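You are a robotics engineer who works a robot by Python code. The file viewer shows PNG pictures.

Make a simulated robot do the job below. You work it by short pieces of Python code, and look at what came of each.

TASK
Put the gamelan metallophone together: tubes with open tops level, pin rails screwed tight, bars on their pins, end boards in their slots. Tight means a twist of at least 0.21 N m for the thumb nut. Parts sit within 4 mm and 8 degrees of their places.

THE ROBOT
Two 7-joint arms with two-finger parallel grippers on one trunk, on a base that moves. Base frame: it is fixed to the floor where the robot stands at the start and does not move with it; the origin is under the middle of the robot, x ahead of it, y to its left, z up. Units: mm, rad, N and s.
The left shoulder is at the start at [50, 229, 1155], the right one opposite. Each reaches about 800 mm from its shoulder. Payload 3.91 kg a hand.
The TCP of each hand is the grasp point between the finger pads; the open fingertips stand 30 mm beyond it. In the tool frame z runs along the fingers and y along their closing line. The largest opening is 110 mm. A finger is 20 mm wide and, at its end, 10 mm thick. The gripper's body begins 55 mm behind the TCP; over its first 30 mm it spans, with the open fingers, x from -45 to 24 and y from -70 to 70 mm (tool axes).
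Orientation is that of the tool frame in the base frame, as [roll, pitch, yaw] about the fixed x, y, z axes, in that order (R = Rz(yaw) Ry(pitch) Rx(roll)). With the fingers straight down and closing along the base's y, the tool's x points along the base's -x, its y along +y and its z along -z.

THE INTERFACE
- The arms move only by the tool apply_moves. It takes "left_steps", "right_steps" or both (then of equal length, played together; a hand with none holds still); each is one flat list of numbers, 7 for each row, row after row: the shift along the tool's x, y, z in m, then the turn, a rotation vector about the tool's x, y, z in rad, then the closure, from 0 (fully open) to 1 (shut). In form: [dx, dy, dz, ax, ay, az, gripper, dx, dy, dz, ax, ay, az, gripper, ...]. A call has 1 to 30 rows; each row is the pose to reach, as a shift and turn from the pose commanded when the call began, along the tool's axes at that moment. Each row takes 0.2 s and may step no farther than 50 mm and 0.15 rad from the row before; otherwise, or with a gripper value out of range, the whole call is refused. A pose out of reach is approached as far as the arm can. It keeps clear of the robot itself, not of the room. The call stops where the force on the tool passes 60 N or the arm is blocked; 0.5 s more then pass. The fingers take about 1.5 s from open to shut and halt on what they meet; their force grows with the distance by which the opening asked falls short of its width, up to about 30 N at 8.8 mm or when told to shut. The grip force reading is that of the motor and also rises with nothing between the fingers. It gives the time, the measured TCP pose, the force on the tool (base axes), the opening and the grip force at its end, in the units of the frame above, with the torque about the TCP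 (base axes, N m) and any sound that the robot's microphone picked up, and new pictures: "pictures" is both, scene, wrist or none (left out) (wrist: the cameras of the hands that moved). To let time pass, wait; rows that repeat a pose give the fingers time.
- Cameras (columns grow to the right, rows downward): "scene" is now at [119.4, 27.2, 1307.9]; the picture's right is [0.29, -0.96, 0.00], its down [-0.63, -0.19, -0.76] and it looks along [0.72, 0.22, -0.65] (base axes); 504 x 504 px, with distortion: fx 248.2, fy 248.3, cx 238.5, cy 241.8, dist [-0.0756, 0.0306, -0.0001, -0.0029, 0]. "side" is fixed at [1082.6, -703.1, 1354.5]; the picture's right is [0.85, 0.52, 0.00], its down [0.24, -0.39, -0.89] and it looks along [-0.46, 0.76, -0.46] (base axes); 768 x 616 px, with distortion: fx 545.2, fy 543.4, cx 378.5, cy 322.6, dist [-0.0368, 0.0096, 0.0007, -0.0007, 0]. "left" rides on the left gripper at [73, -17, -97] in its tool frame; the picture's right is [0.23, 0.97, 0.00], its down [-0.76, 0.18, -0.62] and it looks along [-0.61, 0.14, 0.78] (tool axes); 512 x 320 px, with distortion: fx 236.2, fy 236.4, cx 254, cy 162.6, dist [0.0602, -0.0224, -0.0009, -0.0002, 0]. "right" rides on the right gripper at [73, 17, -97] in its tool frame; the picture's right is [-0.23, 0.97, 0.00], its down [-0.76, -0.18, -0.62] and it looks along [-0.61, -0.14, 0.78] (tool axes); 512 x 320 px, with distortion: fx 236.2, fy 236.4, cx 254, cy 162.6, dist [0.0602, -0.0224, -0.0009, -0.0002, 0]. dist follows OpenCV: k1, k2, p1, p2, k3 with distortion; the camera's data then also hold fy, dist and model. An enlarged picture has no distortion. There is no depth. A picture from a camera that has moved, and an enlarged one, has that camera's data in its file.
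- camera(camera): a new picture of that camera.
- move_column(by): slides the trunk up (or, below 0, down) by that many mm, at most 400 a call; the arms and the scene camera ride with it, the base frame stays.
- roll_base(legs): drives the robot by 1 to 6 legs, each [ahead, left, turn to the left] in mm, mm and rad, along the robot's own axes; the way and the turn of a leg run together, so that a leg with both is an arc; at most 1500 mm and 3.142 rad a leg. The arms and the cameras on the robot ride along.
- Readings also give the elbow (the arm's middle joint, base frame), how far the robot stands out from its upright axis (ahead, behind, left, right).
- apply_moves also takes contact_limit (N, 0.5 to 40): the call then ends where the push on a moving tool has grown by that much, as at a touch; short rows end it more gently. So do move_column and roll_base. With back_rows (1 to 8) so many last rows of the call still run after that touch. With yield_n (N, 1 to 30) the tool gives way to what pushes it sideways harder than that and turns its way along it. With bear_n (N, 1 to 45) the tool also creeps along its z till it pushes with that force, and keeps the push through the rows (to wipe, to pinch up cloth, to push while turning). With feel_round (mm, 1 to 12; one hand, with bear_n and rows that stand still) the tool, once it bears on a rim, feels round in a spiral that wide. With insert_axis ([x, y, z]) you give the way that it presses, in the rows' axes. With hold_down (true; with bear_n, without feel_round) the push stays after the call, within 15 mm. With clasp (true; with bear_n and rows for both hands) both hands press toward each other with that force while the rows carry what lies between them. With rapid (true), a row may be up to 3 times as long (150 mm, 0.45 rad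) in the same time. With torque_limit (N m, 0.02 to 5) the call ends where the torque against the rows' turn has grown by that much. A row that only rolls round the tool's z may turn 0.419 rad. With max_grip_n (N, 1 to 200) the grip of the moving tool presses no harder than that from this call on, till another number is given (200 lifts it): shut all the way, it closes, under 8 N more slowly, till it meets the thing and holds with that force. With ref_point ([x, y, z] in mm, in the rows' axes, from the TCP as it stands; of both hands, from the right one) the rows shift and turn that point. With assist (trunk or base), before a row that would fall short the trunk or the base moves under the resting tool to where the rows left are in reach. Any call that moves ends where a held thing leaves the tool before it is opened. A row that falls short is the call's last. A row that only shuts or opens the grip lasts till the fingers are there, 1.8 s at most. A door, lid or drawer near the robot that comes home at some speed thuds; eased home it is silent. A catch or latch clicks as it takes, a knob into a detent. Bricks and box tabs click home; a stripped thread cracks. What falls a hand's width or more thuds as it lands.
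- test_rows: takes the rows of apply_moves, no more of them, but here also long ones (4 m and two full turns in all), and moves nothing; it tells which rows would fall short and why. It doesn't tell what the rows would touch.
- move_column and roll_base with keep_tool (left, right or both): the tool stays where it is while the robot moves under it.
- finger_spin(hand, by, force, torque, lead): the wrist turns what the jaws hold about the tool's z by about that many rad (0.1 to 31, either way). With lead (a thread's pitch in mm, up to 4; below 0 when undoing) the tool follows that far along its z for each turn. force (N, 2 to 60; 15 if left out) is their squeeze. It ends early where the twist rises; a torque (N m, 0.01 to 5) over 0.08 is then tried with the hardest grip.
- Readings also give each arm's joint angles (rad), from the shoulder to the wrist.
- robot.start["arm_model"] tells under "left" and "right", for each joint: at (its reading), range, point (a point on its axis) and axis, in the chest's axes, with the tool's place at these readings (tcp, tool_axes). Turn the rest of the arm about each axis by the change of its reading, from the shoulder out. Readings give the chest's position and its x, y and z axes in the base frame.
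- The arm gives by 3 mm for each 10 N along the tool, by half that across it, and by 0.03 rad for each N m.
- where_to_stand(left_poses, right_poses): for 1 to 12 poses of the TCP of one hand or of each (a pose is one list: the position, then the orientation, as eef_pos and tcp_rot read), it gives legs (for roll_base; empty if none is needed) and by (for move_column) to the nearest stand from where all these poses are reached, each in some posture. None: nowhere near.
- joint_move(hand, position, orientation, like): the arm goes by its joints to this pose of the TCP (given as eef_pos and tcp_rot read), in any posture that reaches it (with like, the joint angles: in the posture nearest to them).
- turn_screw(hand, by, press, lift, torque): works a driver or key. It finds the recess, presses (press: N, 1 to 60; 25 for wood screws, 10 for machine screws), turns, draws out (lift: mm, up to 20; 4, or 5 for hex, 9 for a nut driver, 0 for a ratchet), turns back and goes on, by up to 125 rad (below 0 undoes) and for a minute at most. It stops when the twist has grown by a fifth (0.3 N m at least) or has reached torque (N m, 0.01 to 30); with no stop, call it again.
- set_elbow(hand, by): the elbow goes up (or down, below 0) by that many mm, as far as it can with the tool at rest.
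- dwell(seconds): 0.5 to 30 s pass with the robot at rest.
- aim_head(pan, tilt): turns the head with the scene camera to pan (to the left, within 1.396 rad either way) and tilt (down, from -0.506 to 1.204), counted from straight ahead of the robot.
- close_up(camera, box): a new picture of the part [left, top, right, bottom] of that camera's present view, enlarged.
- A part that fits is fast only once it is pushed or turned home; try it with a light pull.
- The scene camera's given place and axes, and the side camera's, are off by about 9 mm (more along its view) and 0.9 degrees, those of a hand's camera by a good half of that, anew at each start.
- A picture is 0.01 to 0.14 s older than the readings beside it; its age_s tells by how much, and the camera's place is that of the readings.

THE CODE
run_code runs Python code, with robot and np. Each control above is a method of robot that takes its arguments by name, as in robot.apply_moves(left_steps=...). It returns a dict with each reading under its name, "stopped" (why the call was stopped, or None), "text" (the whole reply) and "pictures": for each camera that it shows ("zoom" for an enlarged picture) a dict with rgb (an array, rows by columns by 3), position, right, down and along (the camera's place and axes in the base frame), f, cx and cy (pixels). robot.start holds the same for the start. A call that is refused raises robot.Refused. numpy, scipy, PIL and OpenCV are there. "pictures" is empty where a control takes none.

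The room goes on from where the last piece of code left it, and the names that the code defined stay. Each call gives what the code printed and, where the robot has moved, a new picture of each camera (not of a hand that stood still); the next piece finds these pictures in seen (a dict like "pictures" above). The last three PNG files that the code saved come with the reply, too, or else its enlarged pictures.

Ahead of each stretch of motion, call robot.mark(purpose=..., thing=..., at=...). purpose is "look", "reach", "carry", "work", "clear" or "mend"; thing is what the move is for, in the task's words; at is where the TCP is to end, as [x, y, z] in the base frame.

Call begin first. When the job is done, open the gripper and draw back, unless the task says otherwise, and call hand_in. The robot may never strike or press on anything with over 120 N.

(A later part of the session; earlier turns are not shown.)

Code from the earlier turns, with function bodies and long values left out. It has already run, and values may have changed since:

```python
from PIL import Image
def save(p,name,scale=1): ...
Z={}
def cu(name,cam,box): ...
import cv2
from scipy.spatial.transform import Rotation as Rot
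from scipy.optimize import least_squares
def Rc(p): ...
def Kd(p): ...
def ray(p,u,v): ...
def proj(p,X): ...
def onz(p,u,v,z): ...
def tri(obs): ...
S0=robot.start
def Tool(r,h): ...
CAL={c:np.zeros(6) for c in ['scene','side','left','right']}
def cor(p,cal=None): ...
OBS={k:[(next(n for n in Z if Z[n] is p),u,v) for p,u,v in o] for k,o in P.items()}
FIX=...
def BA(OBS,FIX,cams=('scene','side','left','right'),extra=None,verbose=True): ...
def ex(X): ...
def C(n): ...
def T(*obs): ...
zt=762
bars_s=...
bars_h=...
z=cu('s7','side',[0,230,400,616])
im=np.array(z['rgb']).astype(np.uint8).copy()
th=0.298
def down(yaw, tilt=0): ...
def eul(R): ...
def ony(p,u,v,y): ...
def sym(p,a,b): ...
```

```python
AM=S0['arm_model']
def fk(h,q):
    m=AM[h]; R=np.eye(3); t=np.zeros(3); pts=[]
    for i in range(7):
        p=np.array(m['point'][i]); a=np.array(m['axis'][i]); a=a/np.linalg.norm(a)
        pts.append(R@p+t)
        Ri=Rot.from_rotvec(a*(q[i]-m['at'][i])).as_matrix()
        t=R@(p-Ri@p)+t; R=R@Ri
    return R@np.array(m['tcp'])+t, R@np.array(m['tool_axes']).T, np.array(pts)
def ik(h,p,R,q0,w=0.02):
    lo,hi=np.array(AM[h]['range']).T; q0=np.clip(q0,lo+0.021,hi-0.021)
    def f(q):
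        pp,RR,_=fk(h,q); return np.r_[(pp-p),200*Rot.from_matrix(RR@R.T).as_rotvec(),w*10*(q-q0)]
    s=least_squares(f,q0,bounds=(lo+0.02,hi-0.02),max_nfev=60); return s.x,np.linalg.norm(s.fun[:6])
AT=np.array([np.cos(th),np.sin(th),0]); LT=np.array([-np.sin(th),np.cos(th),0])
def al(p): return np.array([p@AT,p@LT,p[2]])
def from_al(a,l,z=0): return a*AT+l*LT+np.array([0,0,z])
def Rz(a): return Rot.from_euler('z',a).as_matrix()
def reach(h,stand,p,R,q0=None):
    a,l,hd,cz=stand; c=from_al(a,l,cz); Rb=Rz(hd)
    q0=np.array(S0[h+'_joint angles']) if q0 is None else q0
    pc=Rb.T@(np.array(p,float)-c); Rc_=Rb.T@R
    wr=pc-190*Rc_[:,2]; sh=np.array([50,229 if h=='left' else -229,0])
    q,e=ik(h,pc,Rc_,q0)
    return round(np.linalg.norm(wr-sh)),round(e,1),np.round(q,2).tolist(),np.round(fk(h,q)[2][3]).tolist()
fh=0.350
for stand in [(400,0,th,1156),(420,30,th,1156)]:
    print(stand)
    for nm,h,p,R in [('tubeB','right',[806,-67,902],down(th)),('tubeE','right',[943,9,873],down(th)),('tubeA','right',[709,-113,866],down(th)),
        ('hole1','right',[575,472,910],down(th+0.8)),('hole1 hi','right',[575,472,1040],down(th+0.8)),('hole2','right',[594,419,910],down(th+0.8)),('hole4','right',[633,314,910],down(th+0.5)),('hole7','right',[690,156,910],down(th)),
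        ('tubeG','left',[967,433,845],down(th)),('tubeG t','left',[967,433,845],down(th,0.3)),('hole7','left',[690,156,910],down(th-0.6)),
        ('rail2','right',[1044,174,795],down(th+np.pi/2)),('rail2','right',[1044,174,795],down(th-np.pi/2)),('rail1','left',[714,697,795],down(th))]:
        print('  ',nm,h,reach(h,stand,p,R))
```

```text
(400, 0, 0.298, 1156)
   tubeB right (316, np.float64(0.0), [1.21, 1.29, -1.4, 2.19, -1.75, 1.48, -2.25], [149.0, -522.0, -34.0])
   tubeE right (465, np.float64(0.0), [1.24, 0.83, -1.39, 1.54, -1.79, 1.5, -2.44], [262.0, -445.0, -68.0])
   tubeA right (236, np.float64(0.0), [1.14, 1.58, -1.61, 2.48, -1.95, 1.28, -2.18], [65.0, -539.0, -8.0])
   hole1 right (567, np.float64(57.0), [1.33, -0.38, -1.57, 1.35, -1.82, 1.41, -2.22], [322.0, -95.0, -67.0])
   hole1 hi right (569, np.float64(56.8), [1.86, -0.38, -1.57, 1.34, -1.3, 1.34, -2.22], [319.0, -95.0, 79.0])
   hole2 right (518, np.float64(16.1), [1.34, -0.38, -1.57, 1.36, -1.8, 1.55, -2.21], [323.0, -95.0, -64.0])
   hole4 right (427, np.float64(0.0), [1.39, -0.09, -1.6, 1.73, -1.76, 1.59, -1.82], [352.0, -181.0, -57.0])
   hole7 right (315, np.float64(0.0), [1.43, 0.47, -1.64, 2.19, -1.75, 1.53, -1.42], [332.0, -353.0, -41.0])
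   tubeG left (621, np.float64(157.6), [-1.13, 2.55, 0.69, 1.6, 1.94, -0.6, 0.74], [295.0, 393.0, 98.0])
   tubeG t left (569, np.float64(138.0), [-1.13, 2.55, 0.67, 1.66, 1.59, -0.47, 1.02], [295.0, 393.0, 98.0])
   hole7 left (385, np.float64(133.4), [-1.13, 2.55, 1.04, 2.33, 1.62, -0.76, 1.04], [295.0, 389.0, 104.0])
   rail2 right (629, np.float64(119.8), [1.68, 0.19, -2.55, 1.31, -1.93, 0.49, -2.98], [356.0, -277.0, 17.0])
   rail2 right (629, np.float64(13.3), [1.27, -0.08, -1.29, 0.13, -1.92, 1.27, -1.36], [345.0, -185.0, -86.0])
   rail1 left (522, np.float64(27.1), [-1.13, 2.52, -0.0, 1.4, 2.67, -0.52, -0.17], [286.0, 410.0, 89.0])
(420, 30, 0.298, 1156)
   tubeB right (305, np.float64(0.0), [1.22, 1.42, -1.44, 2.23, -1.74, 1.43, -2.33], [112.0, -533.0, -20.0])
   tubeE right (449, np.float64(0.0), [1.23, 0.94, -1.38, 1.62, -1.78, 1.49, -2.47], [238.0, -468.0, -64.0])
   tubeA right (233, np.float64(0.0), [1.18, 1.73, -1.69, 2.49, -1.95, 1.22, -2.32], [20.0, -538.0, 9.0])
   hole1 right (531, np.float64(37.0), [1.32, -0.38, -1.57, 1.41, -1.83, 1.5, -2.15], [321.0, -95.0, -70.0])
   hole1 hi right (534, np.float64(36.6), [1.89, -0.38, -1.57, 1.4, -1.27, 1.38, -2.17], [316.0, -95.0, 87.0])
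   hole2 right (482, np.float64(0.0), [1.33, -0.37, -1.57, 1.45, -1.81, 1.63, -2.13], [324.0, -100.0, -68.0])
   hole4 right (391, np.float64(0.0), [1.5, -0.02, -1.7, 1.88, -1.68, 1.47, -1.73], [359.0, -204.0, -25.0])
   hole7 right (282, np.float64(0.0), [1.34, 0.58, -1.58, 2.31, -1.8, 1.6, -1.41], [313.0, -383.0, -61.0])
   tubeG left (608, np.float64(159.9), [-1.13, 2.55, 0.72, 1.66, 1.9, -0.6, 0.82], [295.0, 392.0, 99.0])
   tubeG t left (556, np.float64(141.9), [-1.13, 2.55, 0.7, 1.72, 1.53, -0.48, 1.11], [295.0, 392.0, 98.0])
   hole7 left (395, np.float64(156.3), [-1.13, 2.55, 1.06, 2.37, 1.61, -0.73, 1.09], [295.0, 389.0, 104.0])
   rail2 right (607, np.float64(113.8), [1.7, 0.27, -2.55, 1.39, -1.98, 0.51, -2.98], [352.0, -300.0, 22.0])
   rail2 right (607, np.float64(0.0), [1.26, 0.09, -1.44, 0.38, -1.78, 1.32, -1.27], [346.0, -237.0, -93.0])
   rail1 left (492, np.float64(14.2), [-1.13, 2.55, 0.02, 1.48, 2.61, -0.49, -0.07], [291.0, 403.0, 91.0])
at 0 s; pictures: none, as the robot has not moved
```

```python
qR=np.array(S0['right_joint angles'])
pR,RR_,ptsR=fk('right',qR)
import itertools
M=np.diag([1,-1,1.])
for s in itertools.product((1,-1),repeat=4):
    q=qR.copy(); q[[2,4,5,6]]*=s
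    p,R,pts=fk('left',q)
    if np.linalg.norm(p-M@pR)<30: print(s,q,p,np.round(R,2).tolist())
qLn=np.array([1.3,0.8,1.4,1.6,1.8,-1.5,0.7])
print(fk('left',qLn)[:2])
for stand in [(425,75,th+0.08,1156),(430,60,th+0.12,1156),(430,90,th+0.05,1156)]:
    print(stand)
    for nm,h,p,R in [('tubeB','right',[806,-67,902],down(th)),('tubeE','right',[943,9,873],down(th)),('tubeA','right',[709,-113,866],down(th)),('tubeA hi','right',[709,-113,1000],down(th)),
        ('hole1','right',[575,472,910],down(th+0.8)),('hole1 hi','right',[575,472,1040],down(th+0.8)),('hole6 hi','right',[671,209,1000],down(th+0.3)),('RN','right',[674,102,935],down(th)),
        ('tubeG t','left',[967,433,845],down(th-0.3,0.3)),('hole7','left',[690,156,910],down(th-0.9,0.3)),
        ('rail2','right',[1044,174,795],down(th-np.pi/2)),('rail2 put','right',[676,330,920],down(fh-np.pi/2)),('rail1','left',[714,697,795],down(th)),('rail1 put','left',[590,298,920],down(fh-np.pi/2)),('rail1 put2','left',[590,298,920],down(fh+np.pi/2))]:
        print('  ',nm,h,reach(h,stand,p,R,qLn if h=='left' else None))
```

```text
(1, 1, 1, 1) [ 1.6  1.2 -1.2  1.9 -1.4  2.  -2.4] [395.  334.7 -64.2] [[-1.0, -0.0, 0.0], [-0.0, 1.0, -0.0], [-0.0, -0.0, -1.0]]
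(1, 1, 1, -1) [ 1.6  1.2 -1.2  1.9 -1.4  2.   2.4] [395.  334.7 -64.2] [[-0.05, 1.0, 0.0], [1.0, 0.05, -0.0], [-0.0, 0.0, -1.0]]
(array([ 95.4, 634.9, 234.8]), array([[ 0. ,  1. ,  0.2],
       [-1. ,  0.1, -0.2],
       [-0.2, -0.2,  1. ]]))
(425, 75, 0.378, 1156)
   tubeB right (306, np.float64(0.0), [1.28, 1.68, -1.54, 2.23, -1.7, 1.35, -2.5], [37.0, -539.0, 5.0])
   tubeE right (438, np.float64(0.0), [1.2, 1.17, -1.39, 1.68, -1.73, 1.43, -2.56], [181.0, -507.0, -47.0])
   tubeA right (247, np.float64(0.0), [1.2, 2.0, -1.76, 2.44, -1.89, 1.12, -2.56], [-56.0, -519.0, 37.0])
   tubeA hi right (228, np.float64(3.3), [1.4, 2.14, -1.3, 2.49, -1.41, 1.57, -2.69], [-97.0, -501.0, 31.0])
   hole1 right (477, np.float64(0.0), [1.32, -0.33, -1.57, 1.48, -1.81, 1.63, -2.06], [328.0, -111.0, -70.0])
   hole1 hi right (479, np.float64(0.0), [1.72, -0.33, -1.45, 1.47, -1.43, 1.66, -2.04], [333.0, -109.0, 46.0])
   hole6 hi right (261, np.float64(0.0), [1.48, 0.59, -1.34, 2.39, -1.49, 1.75, -1.57], [317.0, -386.0, -21.0])
   RN right (190, np.float64(30.7), [1.13, 1.0, -1.27, 2.49, -1.67, 1.74, -1.6], [218.0, -480.0, -74.0])
   tubeG t left (579, np.float64(0.0), [0.98, -0.17, -0.55, 0.78, 0.32, -1.42, 0.13], [312.0, 166.0, -155.0])
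   hole7 left (388, np.float64(0.0), [0.91, -0.14, -1.36, 1.9, 0.76, -1.81, 0.78], [293.0, 167.0, -183.0])
   rail2 right (582, np.float64(0.0), [1.2, 0.43, -1.38, 0.76, -1.83, 1.35, -1.16], [322.0, -339.0, -101.0])
   rail2 put right (368, np.float64(0.0), [1.39, 0.24, -1.56, 1.98, -1.74, 1.61, 0.2], [351.0, -283.0, -54.0])
   rail1 left (487, np.float64(0.0), [0.53, 0.58, -0.35, 1.43, 0.68, -1.78, 0.13], [198.0, 393.0, -218.0])
   rail1 put left (280, np.float64(0.0), [1.0, 0.24, -1.34, 2.32, 1.19, -1.99, 0.34], [310.0, 284.0, -161.0])
   rail1 put2 left (280, np.float64(56.7), [0.65, 0.34, -1.08, 2.35, 0.94, -1.99, 2.98], [237.0, 317.0, -232.0])
(430, 60, 0.418, 1156)
   tubeB right (288, np.float64(0.0), [1.29, 1.74, -1.57, 2.29, -1.72, 1.34, -2.45], [20.0, -538.0, 9.0])
   tubeE right (422, np.float64(0.0), [1.19, 1.23, -1.4, 1.75, -1.73, 1.41, -2.5], [166.0, -514.0, -43.0])
   tubeA right (230, np.float64(1.9), [1.16, 2.05, -1.78, 2.49, -1.93, 1.08, -2.52], [-68.0, -512.0, 46.0])
   tubeA hi right (210, np.float64(16.5), [0.87, 2.33, -1.03, 2.49, -1.23, 1.23, -2.8], [-98.0, -465.0, 137.0])
   hole1 right (483, np.float64(0.0), [1.33, -0.34, -1.56, 1.45, -1.81, 1.63, -2.04], [327.0, -107.0, -69.0])
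   hole1 hi right (485, np.float64(0.0), [1.79, -0.34, -1.5, 1.44, -1.37, 1.6, -2.03], [329.0, -107.0, 62.0])
   hole6 hi right (258, np.float64(0.0), [1.47, 0.57, -1.33, 2.4, -1.49, 1.76, -1.49], [321.0, -379.0, -24.0])
   RN right (181, np.float64(37.6), [1.14, 0.96, -1.29, 2.49, -1.66, 1.76, -1.52], [228.0, -471.0, -76.0])
   tubeG t left (580, np.float64(0.0), [0.97, -0.21, -0.49, 0.78, 0.27, -1.43, 0.08], [308.0, 155.0, -157.0])
   hole7 left (379, np.float64(0.0), [0.95, -0.12, -1.4, 1.94, 0.81, -1.77, 0.8], [301.0, 173.0, -174.0])
   rail2 right (569, np.float64(0.0), [1.18, 0.5, -1.36, 0.88, -1.85, 1.36, -1.08], [311.0, -361.0, -104.0])
   rail2 put right (368, np.float64(0.0), [1.35, 0.23, -1.52, 1.98, -1.77, 1.66, 0.24], [349.0, -279.0, -68.0])
   rail1 left (495, np.float64(0.0), [0.57, 0.57, -0.38, 1.39, 0.69, -1.76, 0.09], [208.0, 390.0, -214.0])
   rail1 put left (274, np.float64(0.0), [1.0, 0.26, -1.34, 2.34, 1.2, -1.99, 0.3], [309.0, 290.0, -161.0])
   rail1 put2 left (274, np.float64(52.5), [0.67, 0.36, -1.1, 2.37, 0.97, -1.99, 2.98], [242.0, 322.0, -226.0])
(430, 90, 0.348, 1156)
   tubeB right (314, np.float64(0.0), [1.28, 1.67, -1.53, 2.2, -1.7, 1.35, -2.55], [40.0, -539.0, 4.0])
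   tubeE right (443, np.float64(0.0), [1.2, 1.15, -1.38, 1.65, -1.73, 1.43, -2.6], [185.0, -505.0, -48.0])
   tubeA right (257, np.float64(0.0), [1.23, 2.0, -1.77, 2.41, -1.87, 1.13, -2.63], [-55.0, -519.0, 33.0])
   tubeA hi right (239, np.float64(0.0), [1.61, 2.1, -1.44, 2.47, -1.46, 1.69, -2.72], [-91.0, -506.0, -3.0])
   hole1 right (466, np.float64(0.0), [1.38, -0.31, -1.61, 1.54, -1.75, 1.58, -2.03], [333.0, -114.0, -56.0])
   hole1 hi right (468, np.float64(0.0), [1.8, -0.31, -1.5, 1.53, -1.36, 1.58, -2.04], [331.0, -115.0, 66.0])
   hole6 hi right (255, np.float64(0.0), [1.5, 0.62, -1.35, 2.41, -1.48, 1.73, -1.6], [313.0, -394.0, -16.0])
   RN right (189, np.float64(31.6), [1.12, 1.04, -1.26, 2.49, -1.67, 1.73, -1.67], [208.0, -487.0, -70.0])
   tubeG t left (572, np.float64(0.0), [0.95, -0.15, -0.57, 0.85, 0.33, -1.45, 0.18], [309.0, 173.0, -163.0])
   hole7 left (393, np.float64(0.0), [0.91, -0.16, -1.37, 1.88, 0.75, -1.81, 0.81], [292.0, 159.0, -183.0])
   rail2 right (583, np.float64(0.0), [1.21, 0.41, -1.38, 0.74, -1.83, 1.35, -1.2], [324.0, -335.0, -101.0])
   rail2 put right (360, np.float64(0.0), [1.31, 0.25, -1.49, 2.01, -1.79, 1.69, 0.17], [346.0, -286.0, -76.0])
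   rail1 left (472, np.float64(0.0), [0.48, 0.62, -0.35, 1.51, 0.72, -1.78, 0.2], [184.0, 404.0, -219.0])
   rail1 put left (282, np.float64(0.0), [1.01, 0.21, -1.36, 2.31, 1.19, -1.99, 0.4], [312.0, 274.0, -161.0])
   rail1 put2 left (282, np.float64(63.1), [0.59, 0.32, -1.07, 2.36, 0.88, -1.99, 2.98], [225.0, 310.0, -243.0])
at 0 s; pictures: none, as the robot has not moved
```

```python
def brief(r,hands=('left','right')):
    s=f"t={r['time_s']} stopped={r['stopped']}"
    for h in hands:
        if h+'_eef_pos' in r: s+=f"\n  {h}: {r[h+'_eef_pos']} rot {r[h+'_tcp_rot']} F {r[h+'_ft_force']} T {r[h+'_torque']} open {r[h+'_opening']} gf {r[h+'_gripper_force']} q {r.get(h+'_joint angles')}"
    s+=f"\n  base {r.get('robot x, y, heading')} chest {r.get('chest position')}"
    print(s)
robot.mark(purpose='reach',thing='tubes',at=[806,-67,902])
r=robot.roll_base(legs=[[417,132,0.35]]); print(r['text'])
Z['sceneA']=dict(r['pictures']['scene']); Z['sceneA']['cam']='scene'
r=robot.aim_head(pan=0.0,tilt=1.0); LAST=r; print(r['text'])
Z['sceneB']=dict(r['pictures']['scene']); Z['sceneB']['cam']='scene'
save(Z['sceneA'],'a.png')
```

```text
time_s: 2.8
left_eef_pos: [612.2, 678.2, 1064.6]
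left_tcp_rot: [-3.141, 0.001, -2.794]
left_ft_force: [-0.1, -0.1, 0.6]
left_torque: [0.02, 0.01, 0.05]
left_opening: 110.1
left_gripper_force: 0.0
left_joint angles: [-0.344, 1.939, 0.475, 1.997, 1.93, -1.524, 0.567]
left_elbow: [312.8, 725.4, 1263.5]
right_eef_pos: [873.9, 22.1, 1091.4]
right_tcp_rot: [3.141, 0.001, -2.796]
right_ft_force: [-0.3, 0.4, -0.3]
right_torque: [0.02, -0.03, -0.01]
right_opening: 109.9
right_gripper_force: 0.0
right_joint angles: [1.58, 1.196, -1.162, 1.923, -1.415, 1.96, -2.381]
right_elbow: [732.1, -214.0, 1164.7]
trunk travel left (down, up): [-375.0, 128.0]
robot x, y, heading: [390.6, 204.6, 0.353]
stands out: [442.0, 295.0, 586.0, 578.0]
chest position: [389.1, 204.0, 1155.3]
chest axes: [[0.9404, 0.3399, 0.0005], [-0.3399, 0.9404, 0.0001], [-0.0005, -0.0003, 1.0]]
head pan, tilt: [0.293, 0.714]
time_s: 4.0
left_eef_pos: [613.4, 677.1, 1065.2]
left_tcp_rot: [-3.141, 0.001, -2.794]
left_ft_force: [0.5, -0.4, -0.9]
left_torque: [0.02, 0.01, -0.01]
left_opening: 110.1
left_gripper_force: 0.0
left_joint angles: [-0.344, 1.939, 0.475, 1.998, 1.93, -1.522, 0.567]
left_elbow: [313.0, 726.4, 1260.4]
right_eef_pos: [874.3, 24.3, 1090.4]
right_tcp_rot: [3.141, 0.001, -2.796]
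right_ft_force: [-1.1, -0.5, 0.3]
right_torque: [0.0, -0.01, 0.02]
right_opening: 109.9
right_gripper_force: 0.1
right_joint angles: [1.58, 1.196, -1.162, 1.923, -1.415, 1.958, -2.381]
right_elbow: [732.1, -214.0, 1164.7]
trunk travel left (down, up): [-375.0, 128.0]
robot x, y, heading: [391.0, 204.9, 0.353]
stands out: [443.0, 295.0, 586.0, 578.0]
chest position: [391.0, 203.9, 1155.3]
chest axes: [[0.9404, 0.3401, 0.0], [-0.3401, 0.9404, 0.0], [0.0, 0.0, 1.0]]
head pan, tilt: [0.0, 1.0]
at 4 s; pictures: scene, right, left, side, a.png
```

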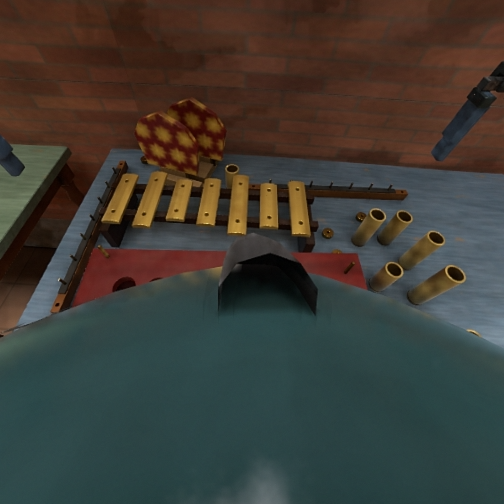

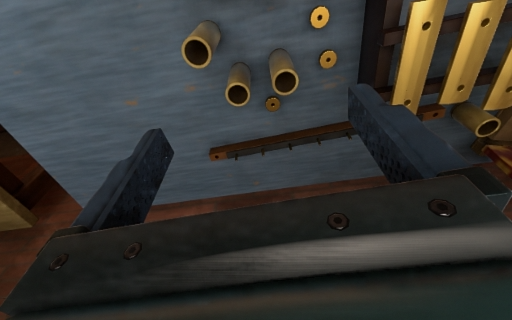

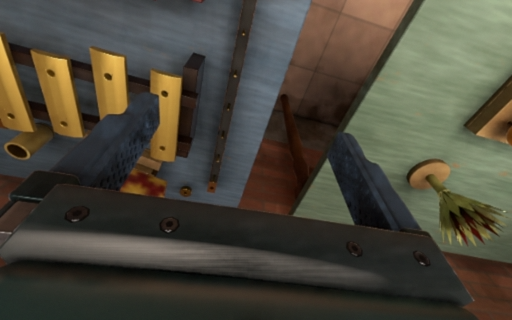

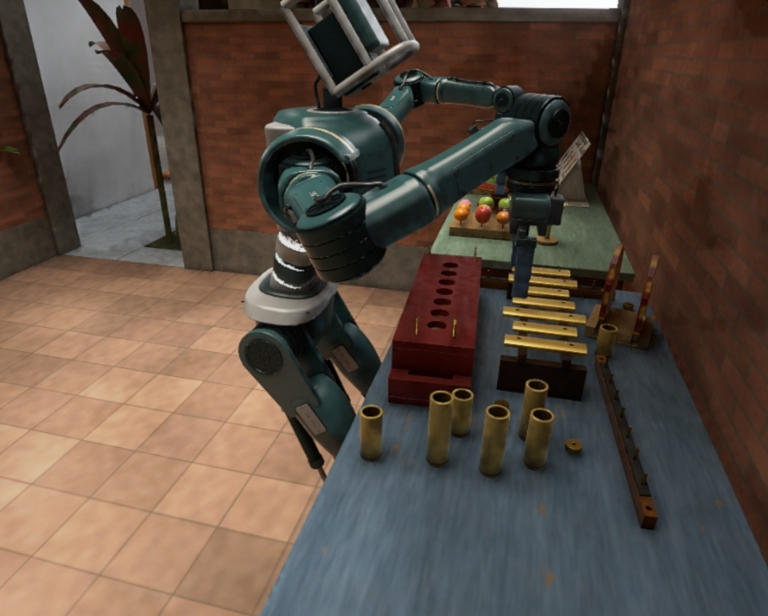

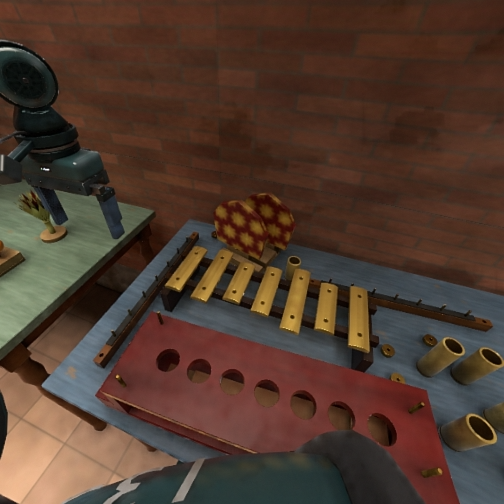

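```python
def cu(name,cam,box):
    r=robot.close_up(camera=cam,box=box); z=dict(r['pictures']['zoom']); z['cam']=cam; Z[name]=z; save(z,name+'.png',1 if cam in('scene','side') else 2); return z
for c in seen: Z[c+'B']=dict(seen[c]); Z[c+'B']['cam']=c
print(Z['sceneA']['position'],Z['sceneB']['position'])
cu('r1','right',[170,0,350,112]); cu('r2','right',[200,85,370,190]); cu('r3','right',[370,0,512,150])
```

```text
[ 492.   269.7 1308. ] [ 489.5  240.1 1283.2]
at 4 s; pictures: r1.png, r2.png, r3.png
```

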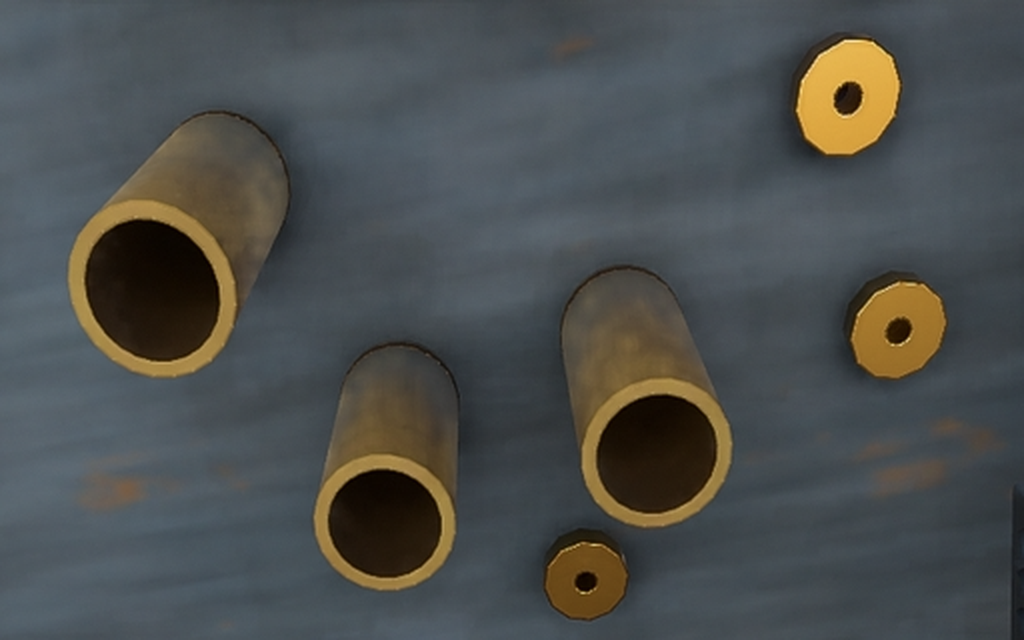

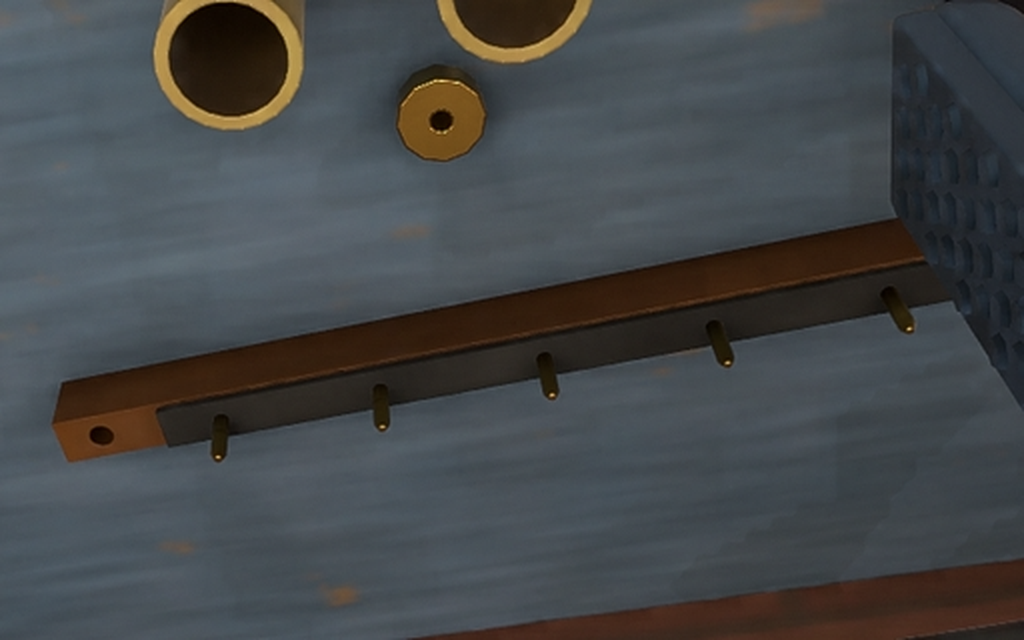

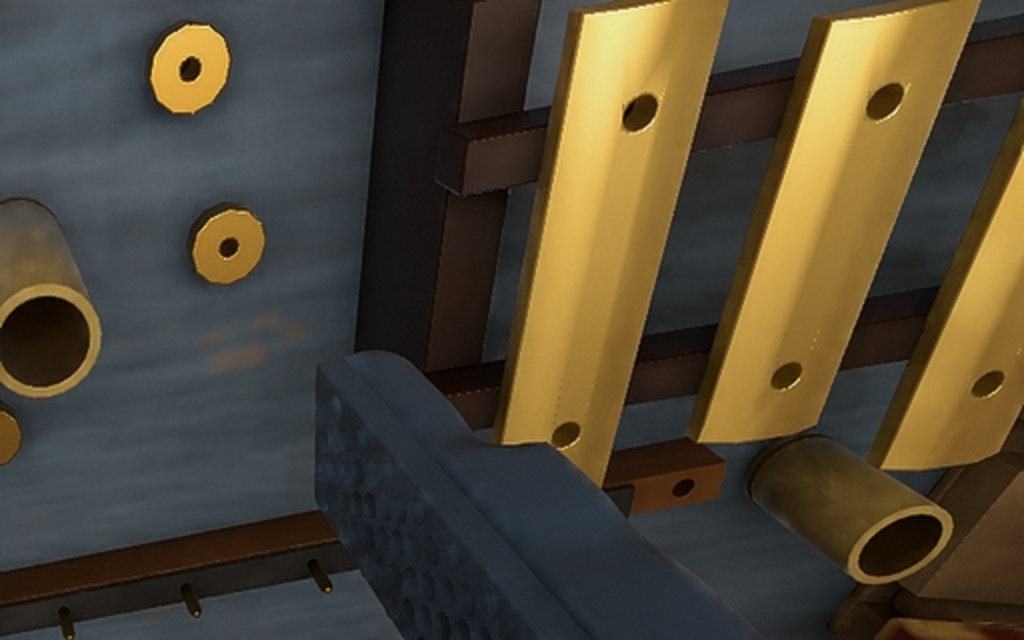

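```python
cu('l4','left',[0,30,200,170]); cu('l5','left',[130,100,290,200]); cu('h8','scene',[315,170,475,330])
```

```text
at 4 s; pictures: l4.png, l5.png, h8.png
```

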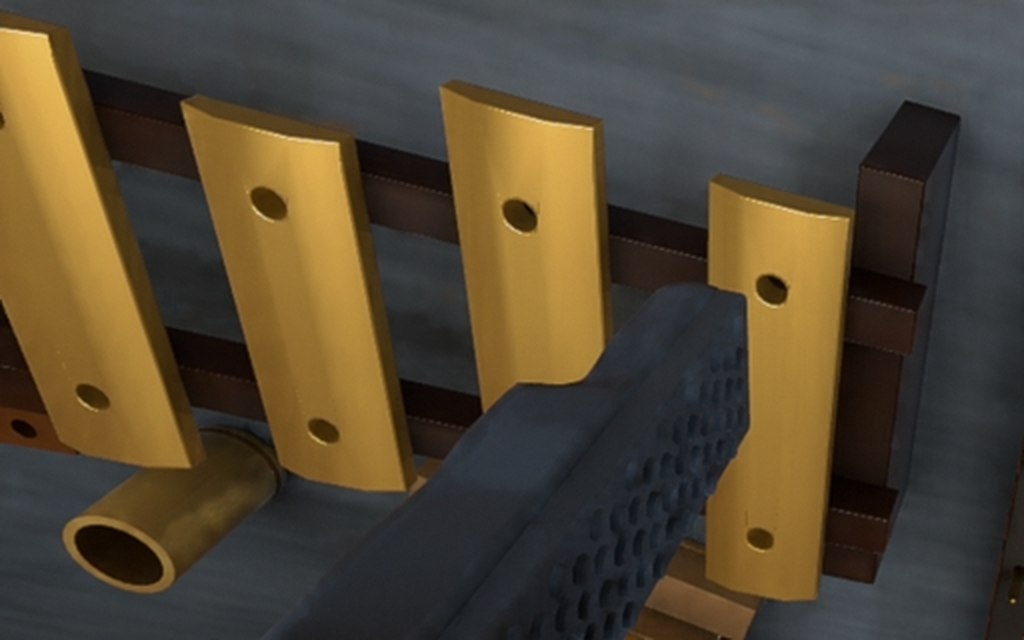

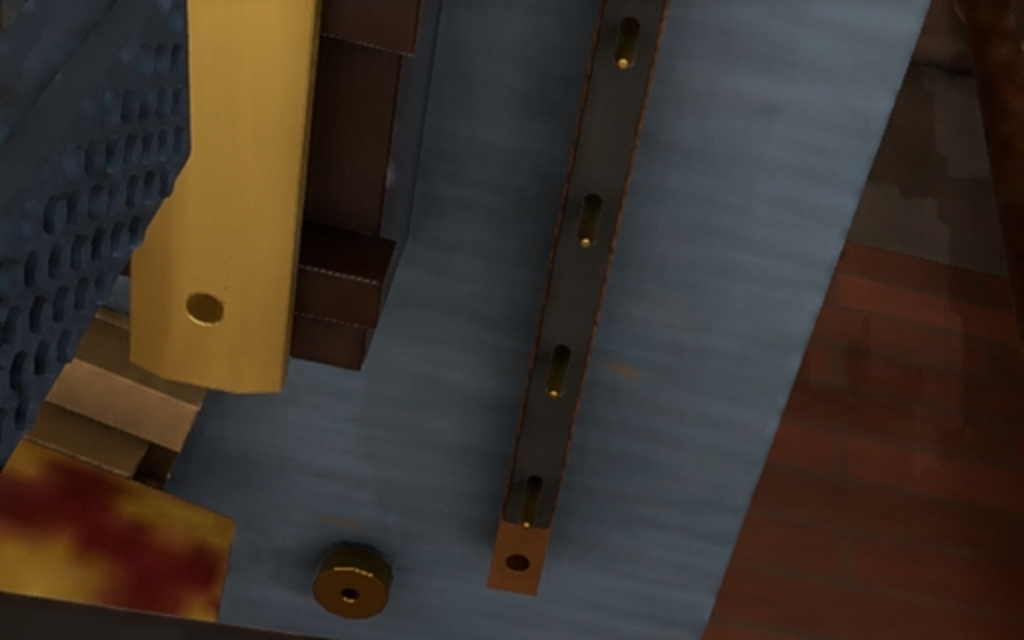

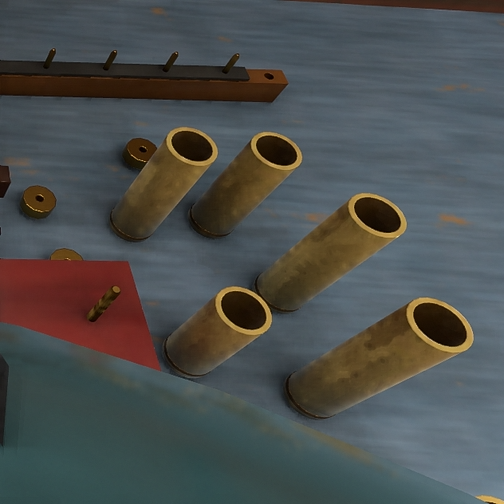

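```python
cu('h9','scene',[90,150,250,310])
robot.mark(purpose='look',thing='frame',at=[874,24,1090])
r=robot.aim_head(pan=0.0,tilt=0.66); LAST=r; brief(r)
Z['sceneC']=dict(r['pictures']['scene']); Z['sceneC']['cam']='scene'; print(Z['sceneC']['position'])
```

```text
t=5.2 stopped=None
  left: [613.4, 677.1, 1065.2] rot [-3.141, 0.001, -2.794] F [0.9, 0.1, 0.1] T [0.03, -0.02, 0.01] open 110.1 gf 0.0 q [-0.344, 1.939, 0.475, 1.998, 1.93, -1.522, 0.567]
  right: [874.2, 24.3, 1090.4] rot [3.141, 0.001, -2.796] F [0.9, -0.6, 0.1] T [-0.01, 0.0, 0.0] open 109.9 gf 0.2 q [1.58, 1.196, -1.162, 1.923, -1.415, 1.958, -2.381]
  base [391.0, 204.9, 0.353] chest [391.0, 203.9, 1155.3]
[ 508.2  246.9 1312.9]
at 5 s; pictures: scene, side, h9.png
```

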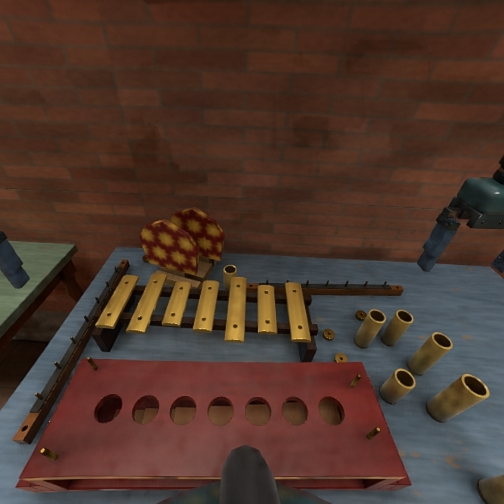

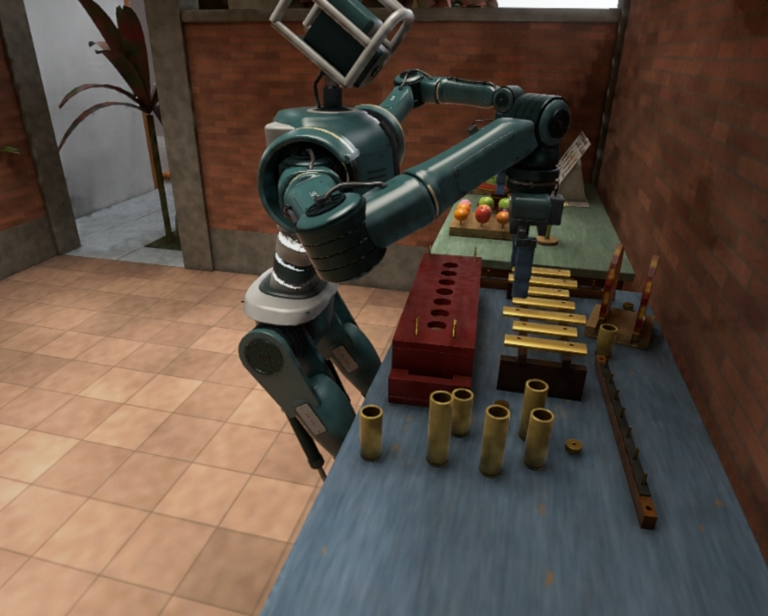

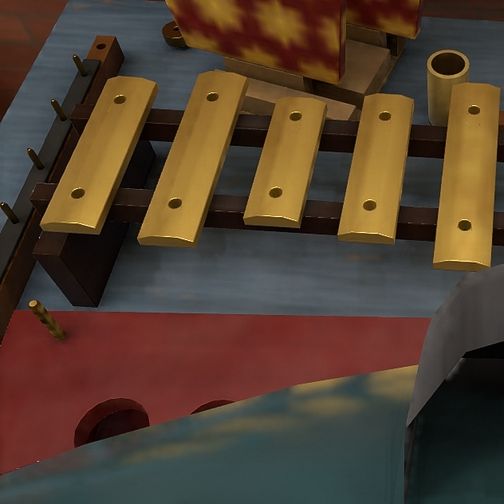

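```python
def cu(name,cam,box,sc=2):
    r=robot.close_up(camera=cam,box=box); z=dict(r['pictures']['zoom']); z['cam']=cam; Z[name]=z; save(z,name+'.png',sc); return z
cu('h10','scene',[10,335,170,495]); cu('h11','scene',[160,275,320,435]); cu('h12','scene',[270,335,430,495])
```

```text
at 5 s; pictures: h10.png, h11.png, h12.png
```

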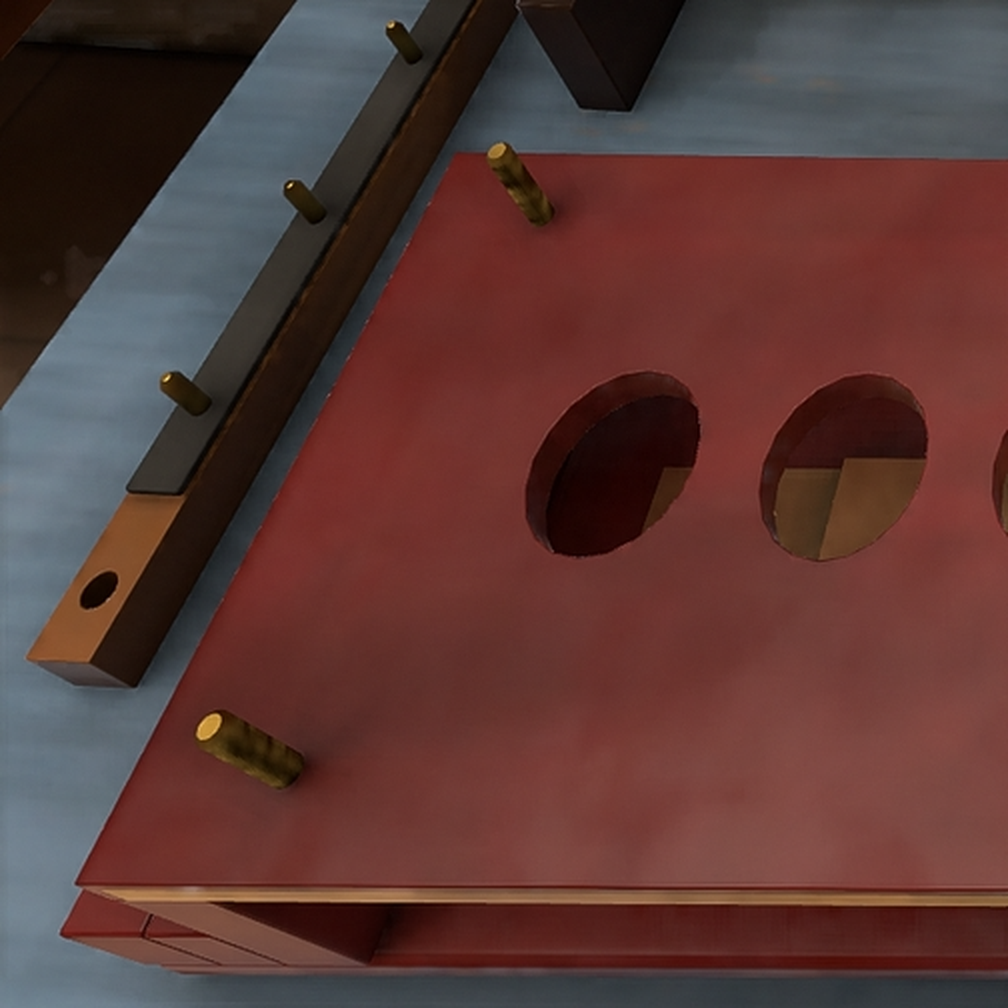

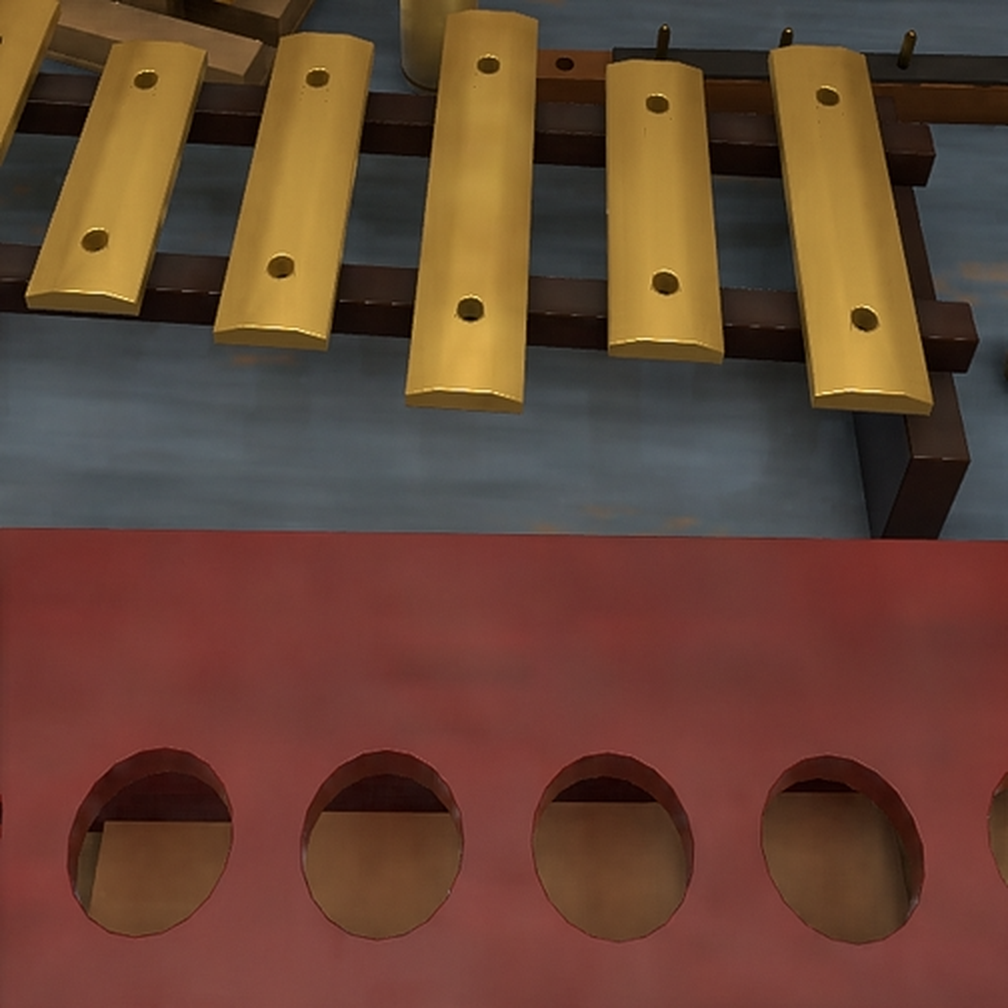

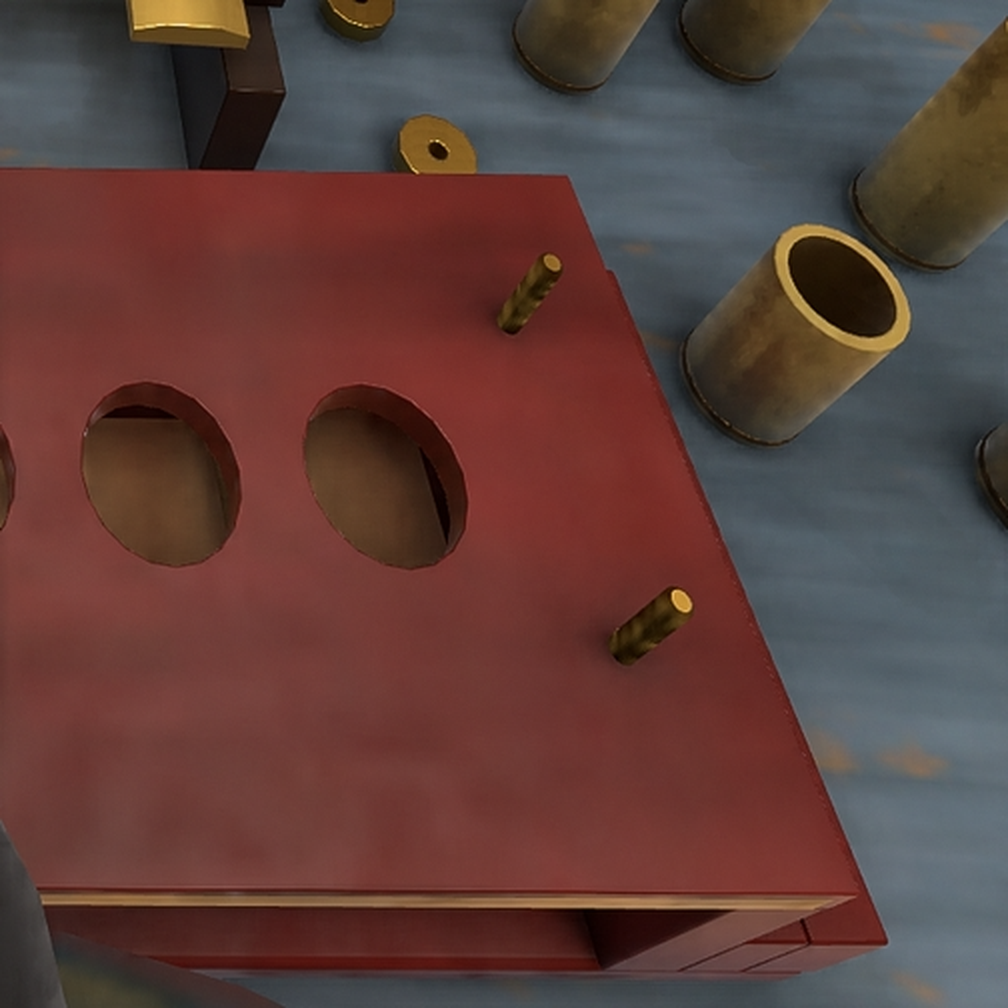

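```python
def add(k,n,u,v,sc=2):
    OBS.setdefault(k,[]).append((n,(u+.5)/sc-.5,(v+.5)/sc-.5))
OBS['nut3']=OBS.pop('nutback'); OBS['rail2R']=OBS.pop('railhole'); OBS['rail1N']=OBS.pop('rail1hole')
for i,(s,h) in enumerate(zip(bars_s,bars_h)):
    add(f'k{i+1}n','s2',*s[0],1); add(f'k{i+1}f','s2',*s[1],1); add(f'k{i+1}n',*h[0],1)
    if h[1]: add(f'k{i+1}f',*h[1],1)
for k,n,u,v in [('nutC','s4',533,279),('nutB','s4',360,181),('nutB','s1',567,561),('rail2L','s3',265,525),('rail2L','s8',290,536),('nut3','s8',477,164),('rail1F','h1',324,73),
 ('tubeF','h8',191,146),('tubeE','h8',276,151),('tubeD','h8',377,215),('tubeB','h8',440,324),('tubeC','h8',243,311),('rail2R','h8',268,76),('nutC','h8',143,149),('nutB','h8',39,199),('stud_RF_top','h8',116,289),
 ('k1n','h9',77,193),('k1f','h9',119,99),('k2n','h9',175,203),('k2f','h9',212,96),('k3n','h9',276,192),('k3f','h9',295,116),('k4n','h9',369,205),('k4f','h9',385,116),('k5n','h9',464,225),('k5f','h9',474,110),('rail1F','h9',101,46),('tubeG','h9',448,62),('stud_LF_top','h9',33,303),
 ('hole2','s1',395,140),('hole3','s1',388,168),('hole4','s1',382,199),('hole5','s1',374,232),('hole6','s1',366,268),('hole2','h2',74,184),('hole3','h2',186,183),('hole4','h2',298,182),('hole5','h2',408,181),('hole6','h3',97,179),('hole2','l1',105,236),('topLF','s1',502,88)]: add(k,n,u,v,1)
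for k,n,u,v in [('tubeD','r1',152.5,288),('tubeE','r1',385,522),('tubeF','r1',656,452.5),('nutA','r1',848,98),('nutB','r1',898,330),('nutC','r1',585,581),('rail2R','r2',101,435),
 ('nutA','r3',190,68),('k7n','r3',640,113),('k7f','r3',566,435),('k6n','r3',885,102),('k6f','r3',787,376),('k5f','r3',988,384),('rail2L','r3',683,488),('tubeG','r3',900,544),
 ('k1n','l4',771,289),('k1f','l4',759,539),('k2n','l4',520,215),('k3n','l4',268,204),('k3f','l4',323,431),('k4f','l4',92,397),('rail2L','l4',24,428),('tubeG','l4',119,553),('nut3','l5',350,595),('rail1F','l5',517,563),
 ('rail1N','h10',99,590),('stud_LN_top','h10',209,726),('stud_LF_top','h10',499,151),('hole1','h10',613,464),('hole2','h10',844,467),('topLN','h10',77,884),('topLF','h10',455,154),
 ('hole3','h11',151,842),('hole4','h11',382,845),('hole5','h11',613,847),('hole6','h11',842,849),('k3n','h11',95,239),('k3f','h11',146,79),('k4n','h11',281,266),('k4f','h11',317,77),('k5n','h11',470,308),('k5f','h11',488,64),('k6n','h11',664,282),('k6f','h11',657,103),('k7n','h11',865,318),('k7f','h11',827,96),('rail2L','h11',565,64),
 ('hole6','h12',161,474),('hole7','h12',385,477),('stud_RF_top','h12',552,262),('stud_RN_top','h12',681,601),('topRF','h12',568,176),('topRN','h12',858,894),('tubeC','h12',842,288),('nutA','h12',438,150)]: add(k,n,u,v)
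prB,RrB=Tool(LAST,'right')
FIX+=[('r2',446,9,prB+RrB@[9.5,55,29.5]),('r2',446,102,prB+RrB@[-9.5,55,29.5])]
def fastcor(p,c,g=None):
    R=p['_R'] if '_R' in p else None
    if R is None:
        U,_,Vt=np.linalg.svd(Rc(p)); R=p['_R']=U@Vt
    o=np.array(p['position'])+R@c[:3]; R2=R@Rot.from_rotvec(c[3:]).as_matrix()
    if g is not None: o=o+g[:3]; R2=Rot.from_rotvec(g[3:]).as_matrix()@R2
    return o,R2
GRP={}  # per-viewpoint pose errors
def gkey(p): return (p['cam'],)+tuple(np.round(np.array(p['position'])/3).astype(int))
def BA2(OBS,FIX,extra=None,thr=1.0,sg_p=0.5,sg_r=0.0012):
    cams=list(CAL); names=[k for k in OBS if len({gkey(Z[n]) for n,_,_ in OBS[k]})>1]
    X0=np.array([tri([(cor(Z[n]),u,v) for n,u,v in OBS[k]])[0] for k in names])
    L=[(i,n,u,v) for i,k in enumerate(names) for n,u,v in OBS[k]]+[(-1-j,n,u,v) for j,(n,u,v,_) in enumerate(FIX)]
    gs=sorted({gkey(Z[n]) for _,n,_,_ in L}); rep={gkey(Z[n]):Z[n] for _,n,_,_ in L}
    gi=np.array([gs.index(gkey(Z[n])) for _,n,_,_ in L]); pi=np.array([i if i>=0 else len(names)-1-i for i,_,_,_ in L])
    FX=np.array([f[3] for f in FIX]).reshape(-1,3)
    D=[]
    for _,n,u,v in L:
        K,d=Kd(Z[n]); x=cv2.undistortPointsIter(np.array([[[u,v]]],float),K,d,None,None,(3,100,1e-9))[0,0]
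        w=np.r_[x,1]; w/=np.linalg.norm(w); D.append(w)
    D=np.array(D); F=np.array([Z[n]['f'] for _,n,_,_ in L]); isfix=np.array([i<0 for i,_,_,_ in L])
    E1=np.cross(D,[0,1,0]); E1/=np.linalg.norm(E1,axis=1)[:,None]; E2=np.cross(D,E1)
    x0=np.concatenate([CAL[c] for c in cams]+[GRP.get(g,np.zeros(6)) for g in gs]+[X0.ravel()]); n1=6*len(cams); n2=n1+6*len(gs)
    def res(x,full=False):
        cal=dict(zip(cams,x[:n1].reshape(-1,6))); G=x[n1:n2].reshape(-1,6); X=x[n2:].reshape(-1,3)
        OR=[fastcor(rep[g],cal[g[0]],G[j]) for j,g in enumerate(gs)]; O=np.array([a for a,b in OR]); RR=np.array([b for a,b in OR])
        Y=np.einsum('ni,nij->nj',np.vstack([X,FX])[pi]-O[gi],RR[gi]); d=np.linalg.norm(Y,axis=1)
        e=np.c_[(Y*E1).sum(1),(Y*E2).sum(1)]
        if full: return e
        sg=np.where(isfix,1.2,np.hypot(0.7*d/F,0.25))
        r=[(e/sg[:,None]).ravel(),(G/np.array([sg_p]*3+[sg_r]*3)).ravel()]
        for c in cams: r.append(cal[c]/np.array([6]*3+[.011]*3 if c in('scene','side') else [3.3]*3+[.006]*3))
        if extra: r.append(extra(dict(zip(names,X))))
        return np.concatenate(r)
    s=least_squares(res,x0,loss='soft_l1',f_scale=2,x_scale='jac')
    e=res(s.x,True); print('rms',np.sqrt((e[~isfix]**2).mean()).round(2))
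    for (i,n,u,v),ee in zip(L,e):
        if np.linalg.norm(ee)>thr: print('  ',names[i] if i>=0 else 'fix',n,ee)
    for c,v in zip(cams,s.x[:n1].reshape(-1,6)): CAL[c]=v; print(c,v[:3],np.degrees(v[3:]).round(2).tolist())
    for g,v in zip(gs,s.x[n1:n2].reshape(-1,6)): GRP[g]=v; print('  grp',g[0],rep[g]['position'],v[:3],(v[3:]*1000).round(1))
    return dict(zip(names,s.x[n2:].reshape(-1,3)))
def ex(X):
    zs=np.array([X[k][2] for k in['stud_RN_base','stud_RF_base','stud_LN_base','stud_LF_base','topRN','topRF','topLN','topLF']+[f'hole{i}' for i in range(1,8)]])
    z2=np.array([X[k][2] for k in X if k[0]=='k']); z3=np.array([X[k][2] for k in X if k[:3]=='nut']); z4=np.array([X[k][2] for k in X if k[:4]=='rail'])
    return np.concatenate([(z-z.mean())/0.4 for z in(zs,z2,z3,z4)])
W=BA2(OBS,FIX,extra=ex)
for k,v in W.items(): print(k,v)
```

```text
rms 3.25
   tubeG h9 [ 0.1 -1.2]
   nutB s4 [-34.9   1. ]
   nutB s1 [-34.7   1.6]
   nutB h8 [ -3.6 -22.2]
   nutB r1 [ 0.2 26. ]
   fix h6 [-1.4 -0. ]
   fix h6 [-0.3  1.9]
   fix s5 [0.7 0.8]
   fix s5 [ 1.5 -0. ]
   fix s6 [ 0.3 -1.5]
   fix s6 [-1.2  0.9]
scene [-4.6  5.  15.4] [0.39, 0.72, -1.26]
side [-6.1 -3.7 -0.9] [0.3, 0.26, -0.42]
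left [ 0.9  0.4 -4.6] [-0.47, -0.16, 0.37]
right [-0.3  2.8  1.2] [-0.11, 0.05, 0.04]
  grp left [ 296.9  353.  1161.3] [ 0.3 -0.2  0.2] [-0.2 -1.2 -0.5]
  grp left [ 549.6  636.6 1161.9] [-0.4  0.1 -0.2] [-0.   0.9  0.2]
  grp right [ 800.1   15.7 1187.9] [ 0.1 -0.   0. ] [ 0.1 -0.1  0. ]
  grp scene [ 119.4   27.2 1307.9] [0.1 0.2 0.3] [ 0.2 -0.6  0.3]
  grp scene [ 489.5  240.1 1283.2] [-0.1 -0.1  0.1] [-0.2  0.3 -0.2]
  grp scene [ 508.2  246.9 1312.9] [ 0.2 -0.  -0.4] [-0.3  0.1 -0. ]
  grp side [1082.6 -703.1 1354.5] [-0. -0.  0.] [ 0.1 -0.1 -0. ]
stud_RN_top [674.2 103.6 915.5]
stud_RN_base [674.2 103.  879.5]
stud_RF_top [738.8 127.3 916.4]
stud_RF_base [739.5 126.4 879.4]
stud_LN_top [508.  493.6 915.4]
stud_LN_base [507.8 494.  879.2]
stud_LF_top [615.7 532.6 915.5]
stud_LF_base [615.6 533.3 879.3]
hole7 [690.9 156.7 879.8]
hole1 [576.2 471.9 879.8]
topRN [647.6  59.4 879.2]
topRF [787.6 110.1 879.7]
topLN [480.2 517.6 879.7]
tubeA [ 709.2 -112.3  849.5]
tubeB [806.3 -66.9 885.5]
tubeC [806.9  20.  840.3]
tubeD [889.  -44.7 876. ]
tubeE [943.3   8.5 857.7]
tubeF [914.7  71.8 866.9]
tubeG [969.1 432.  830.5]
nut3 [976.5 720.4 775.7]
rail2R [1117.   -27.7  785.9]
rail1N [515.9 630.9 786. ]
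k1n [718.7 606.  861.1]
k1f [806.9 633.  861. ]
k2n [735.5 540.3 861.2]
k2f [834.7 570.8 861.1]
k3n [769.3 481.6 861.1]
k3f [839.8 503.1 860.9]
k4n [782.6 417.1 861.1]
k4f [864.8 441.9 860.9]
k5n [790.1 350.1 861.2]
k5f [895.4 382.4 861.1]
k6n [823.8 291.7 861.1]
k6f [900.3 315.1 861.1]
k7n [834.4 225.4 861.1]
k7f [927.8 254.2 861. ]
nutC [990.4  72.8 775.6]
nutB [877.2 142.1 774.7]
rail2L [974.2 371.6 785.9]
rail1F [918.3 761.7 786. ]
hole2 [595.2 419.5 879.7]
hole3 [614.2 366.6 879.9]
hole4 [633.6 314.2 879.7]
hole5 [652.6 261.7 879.8]
hole6 [671.7 209.3 879.9]
topLF [620.2 569.4 879.6]
nutA [847.9 119.2 775.5]
at 5 s; pictures: none, as the robot has not moved
```

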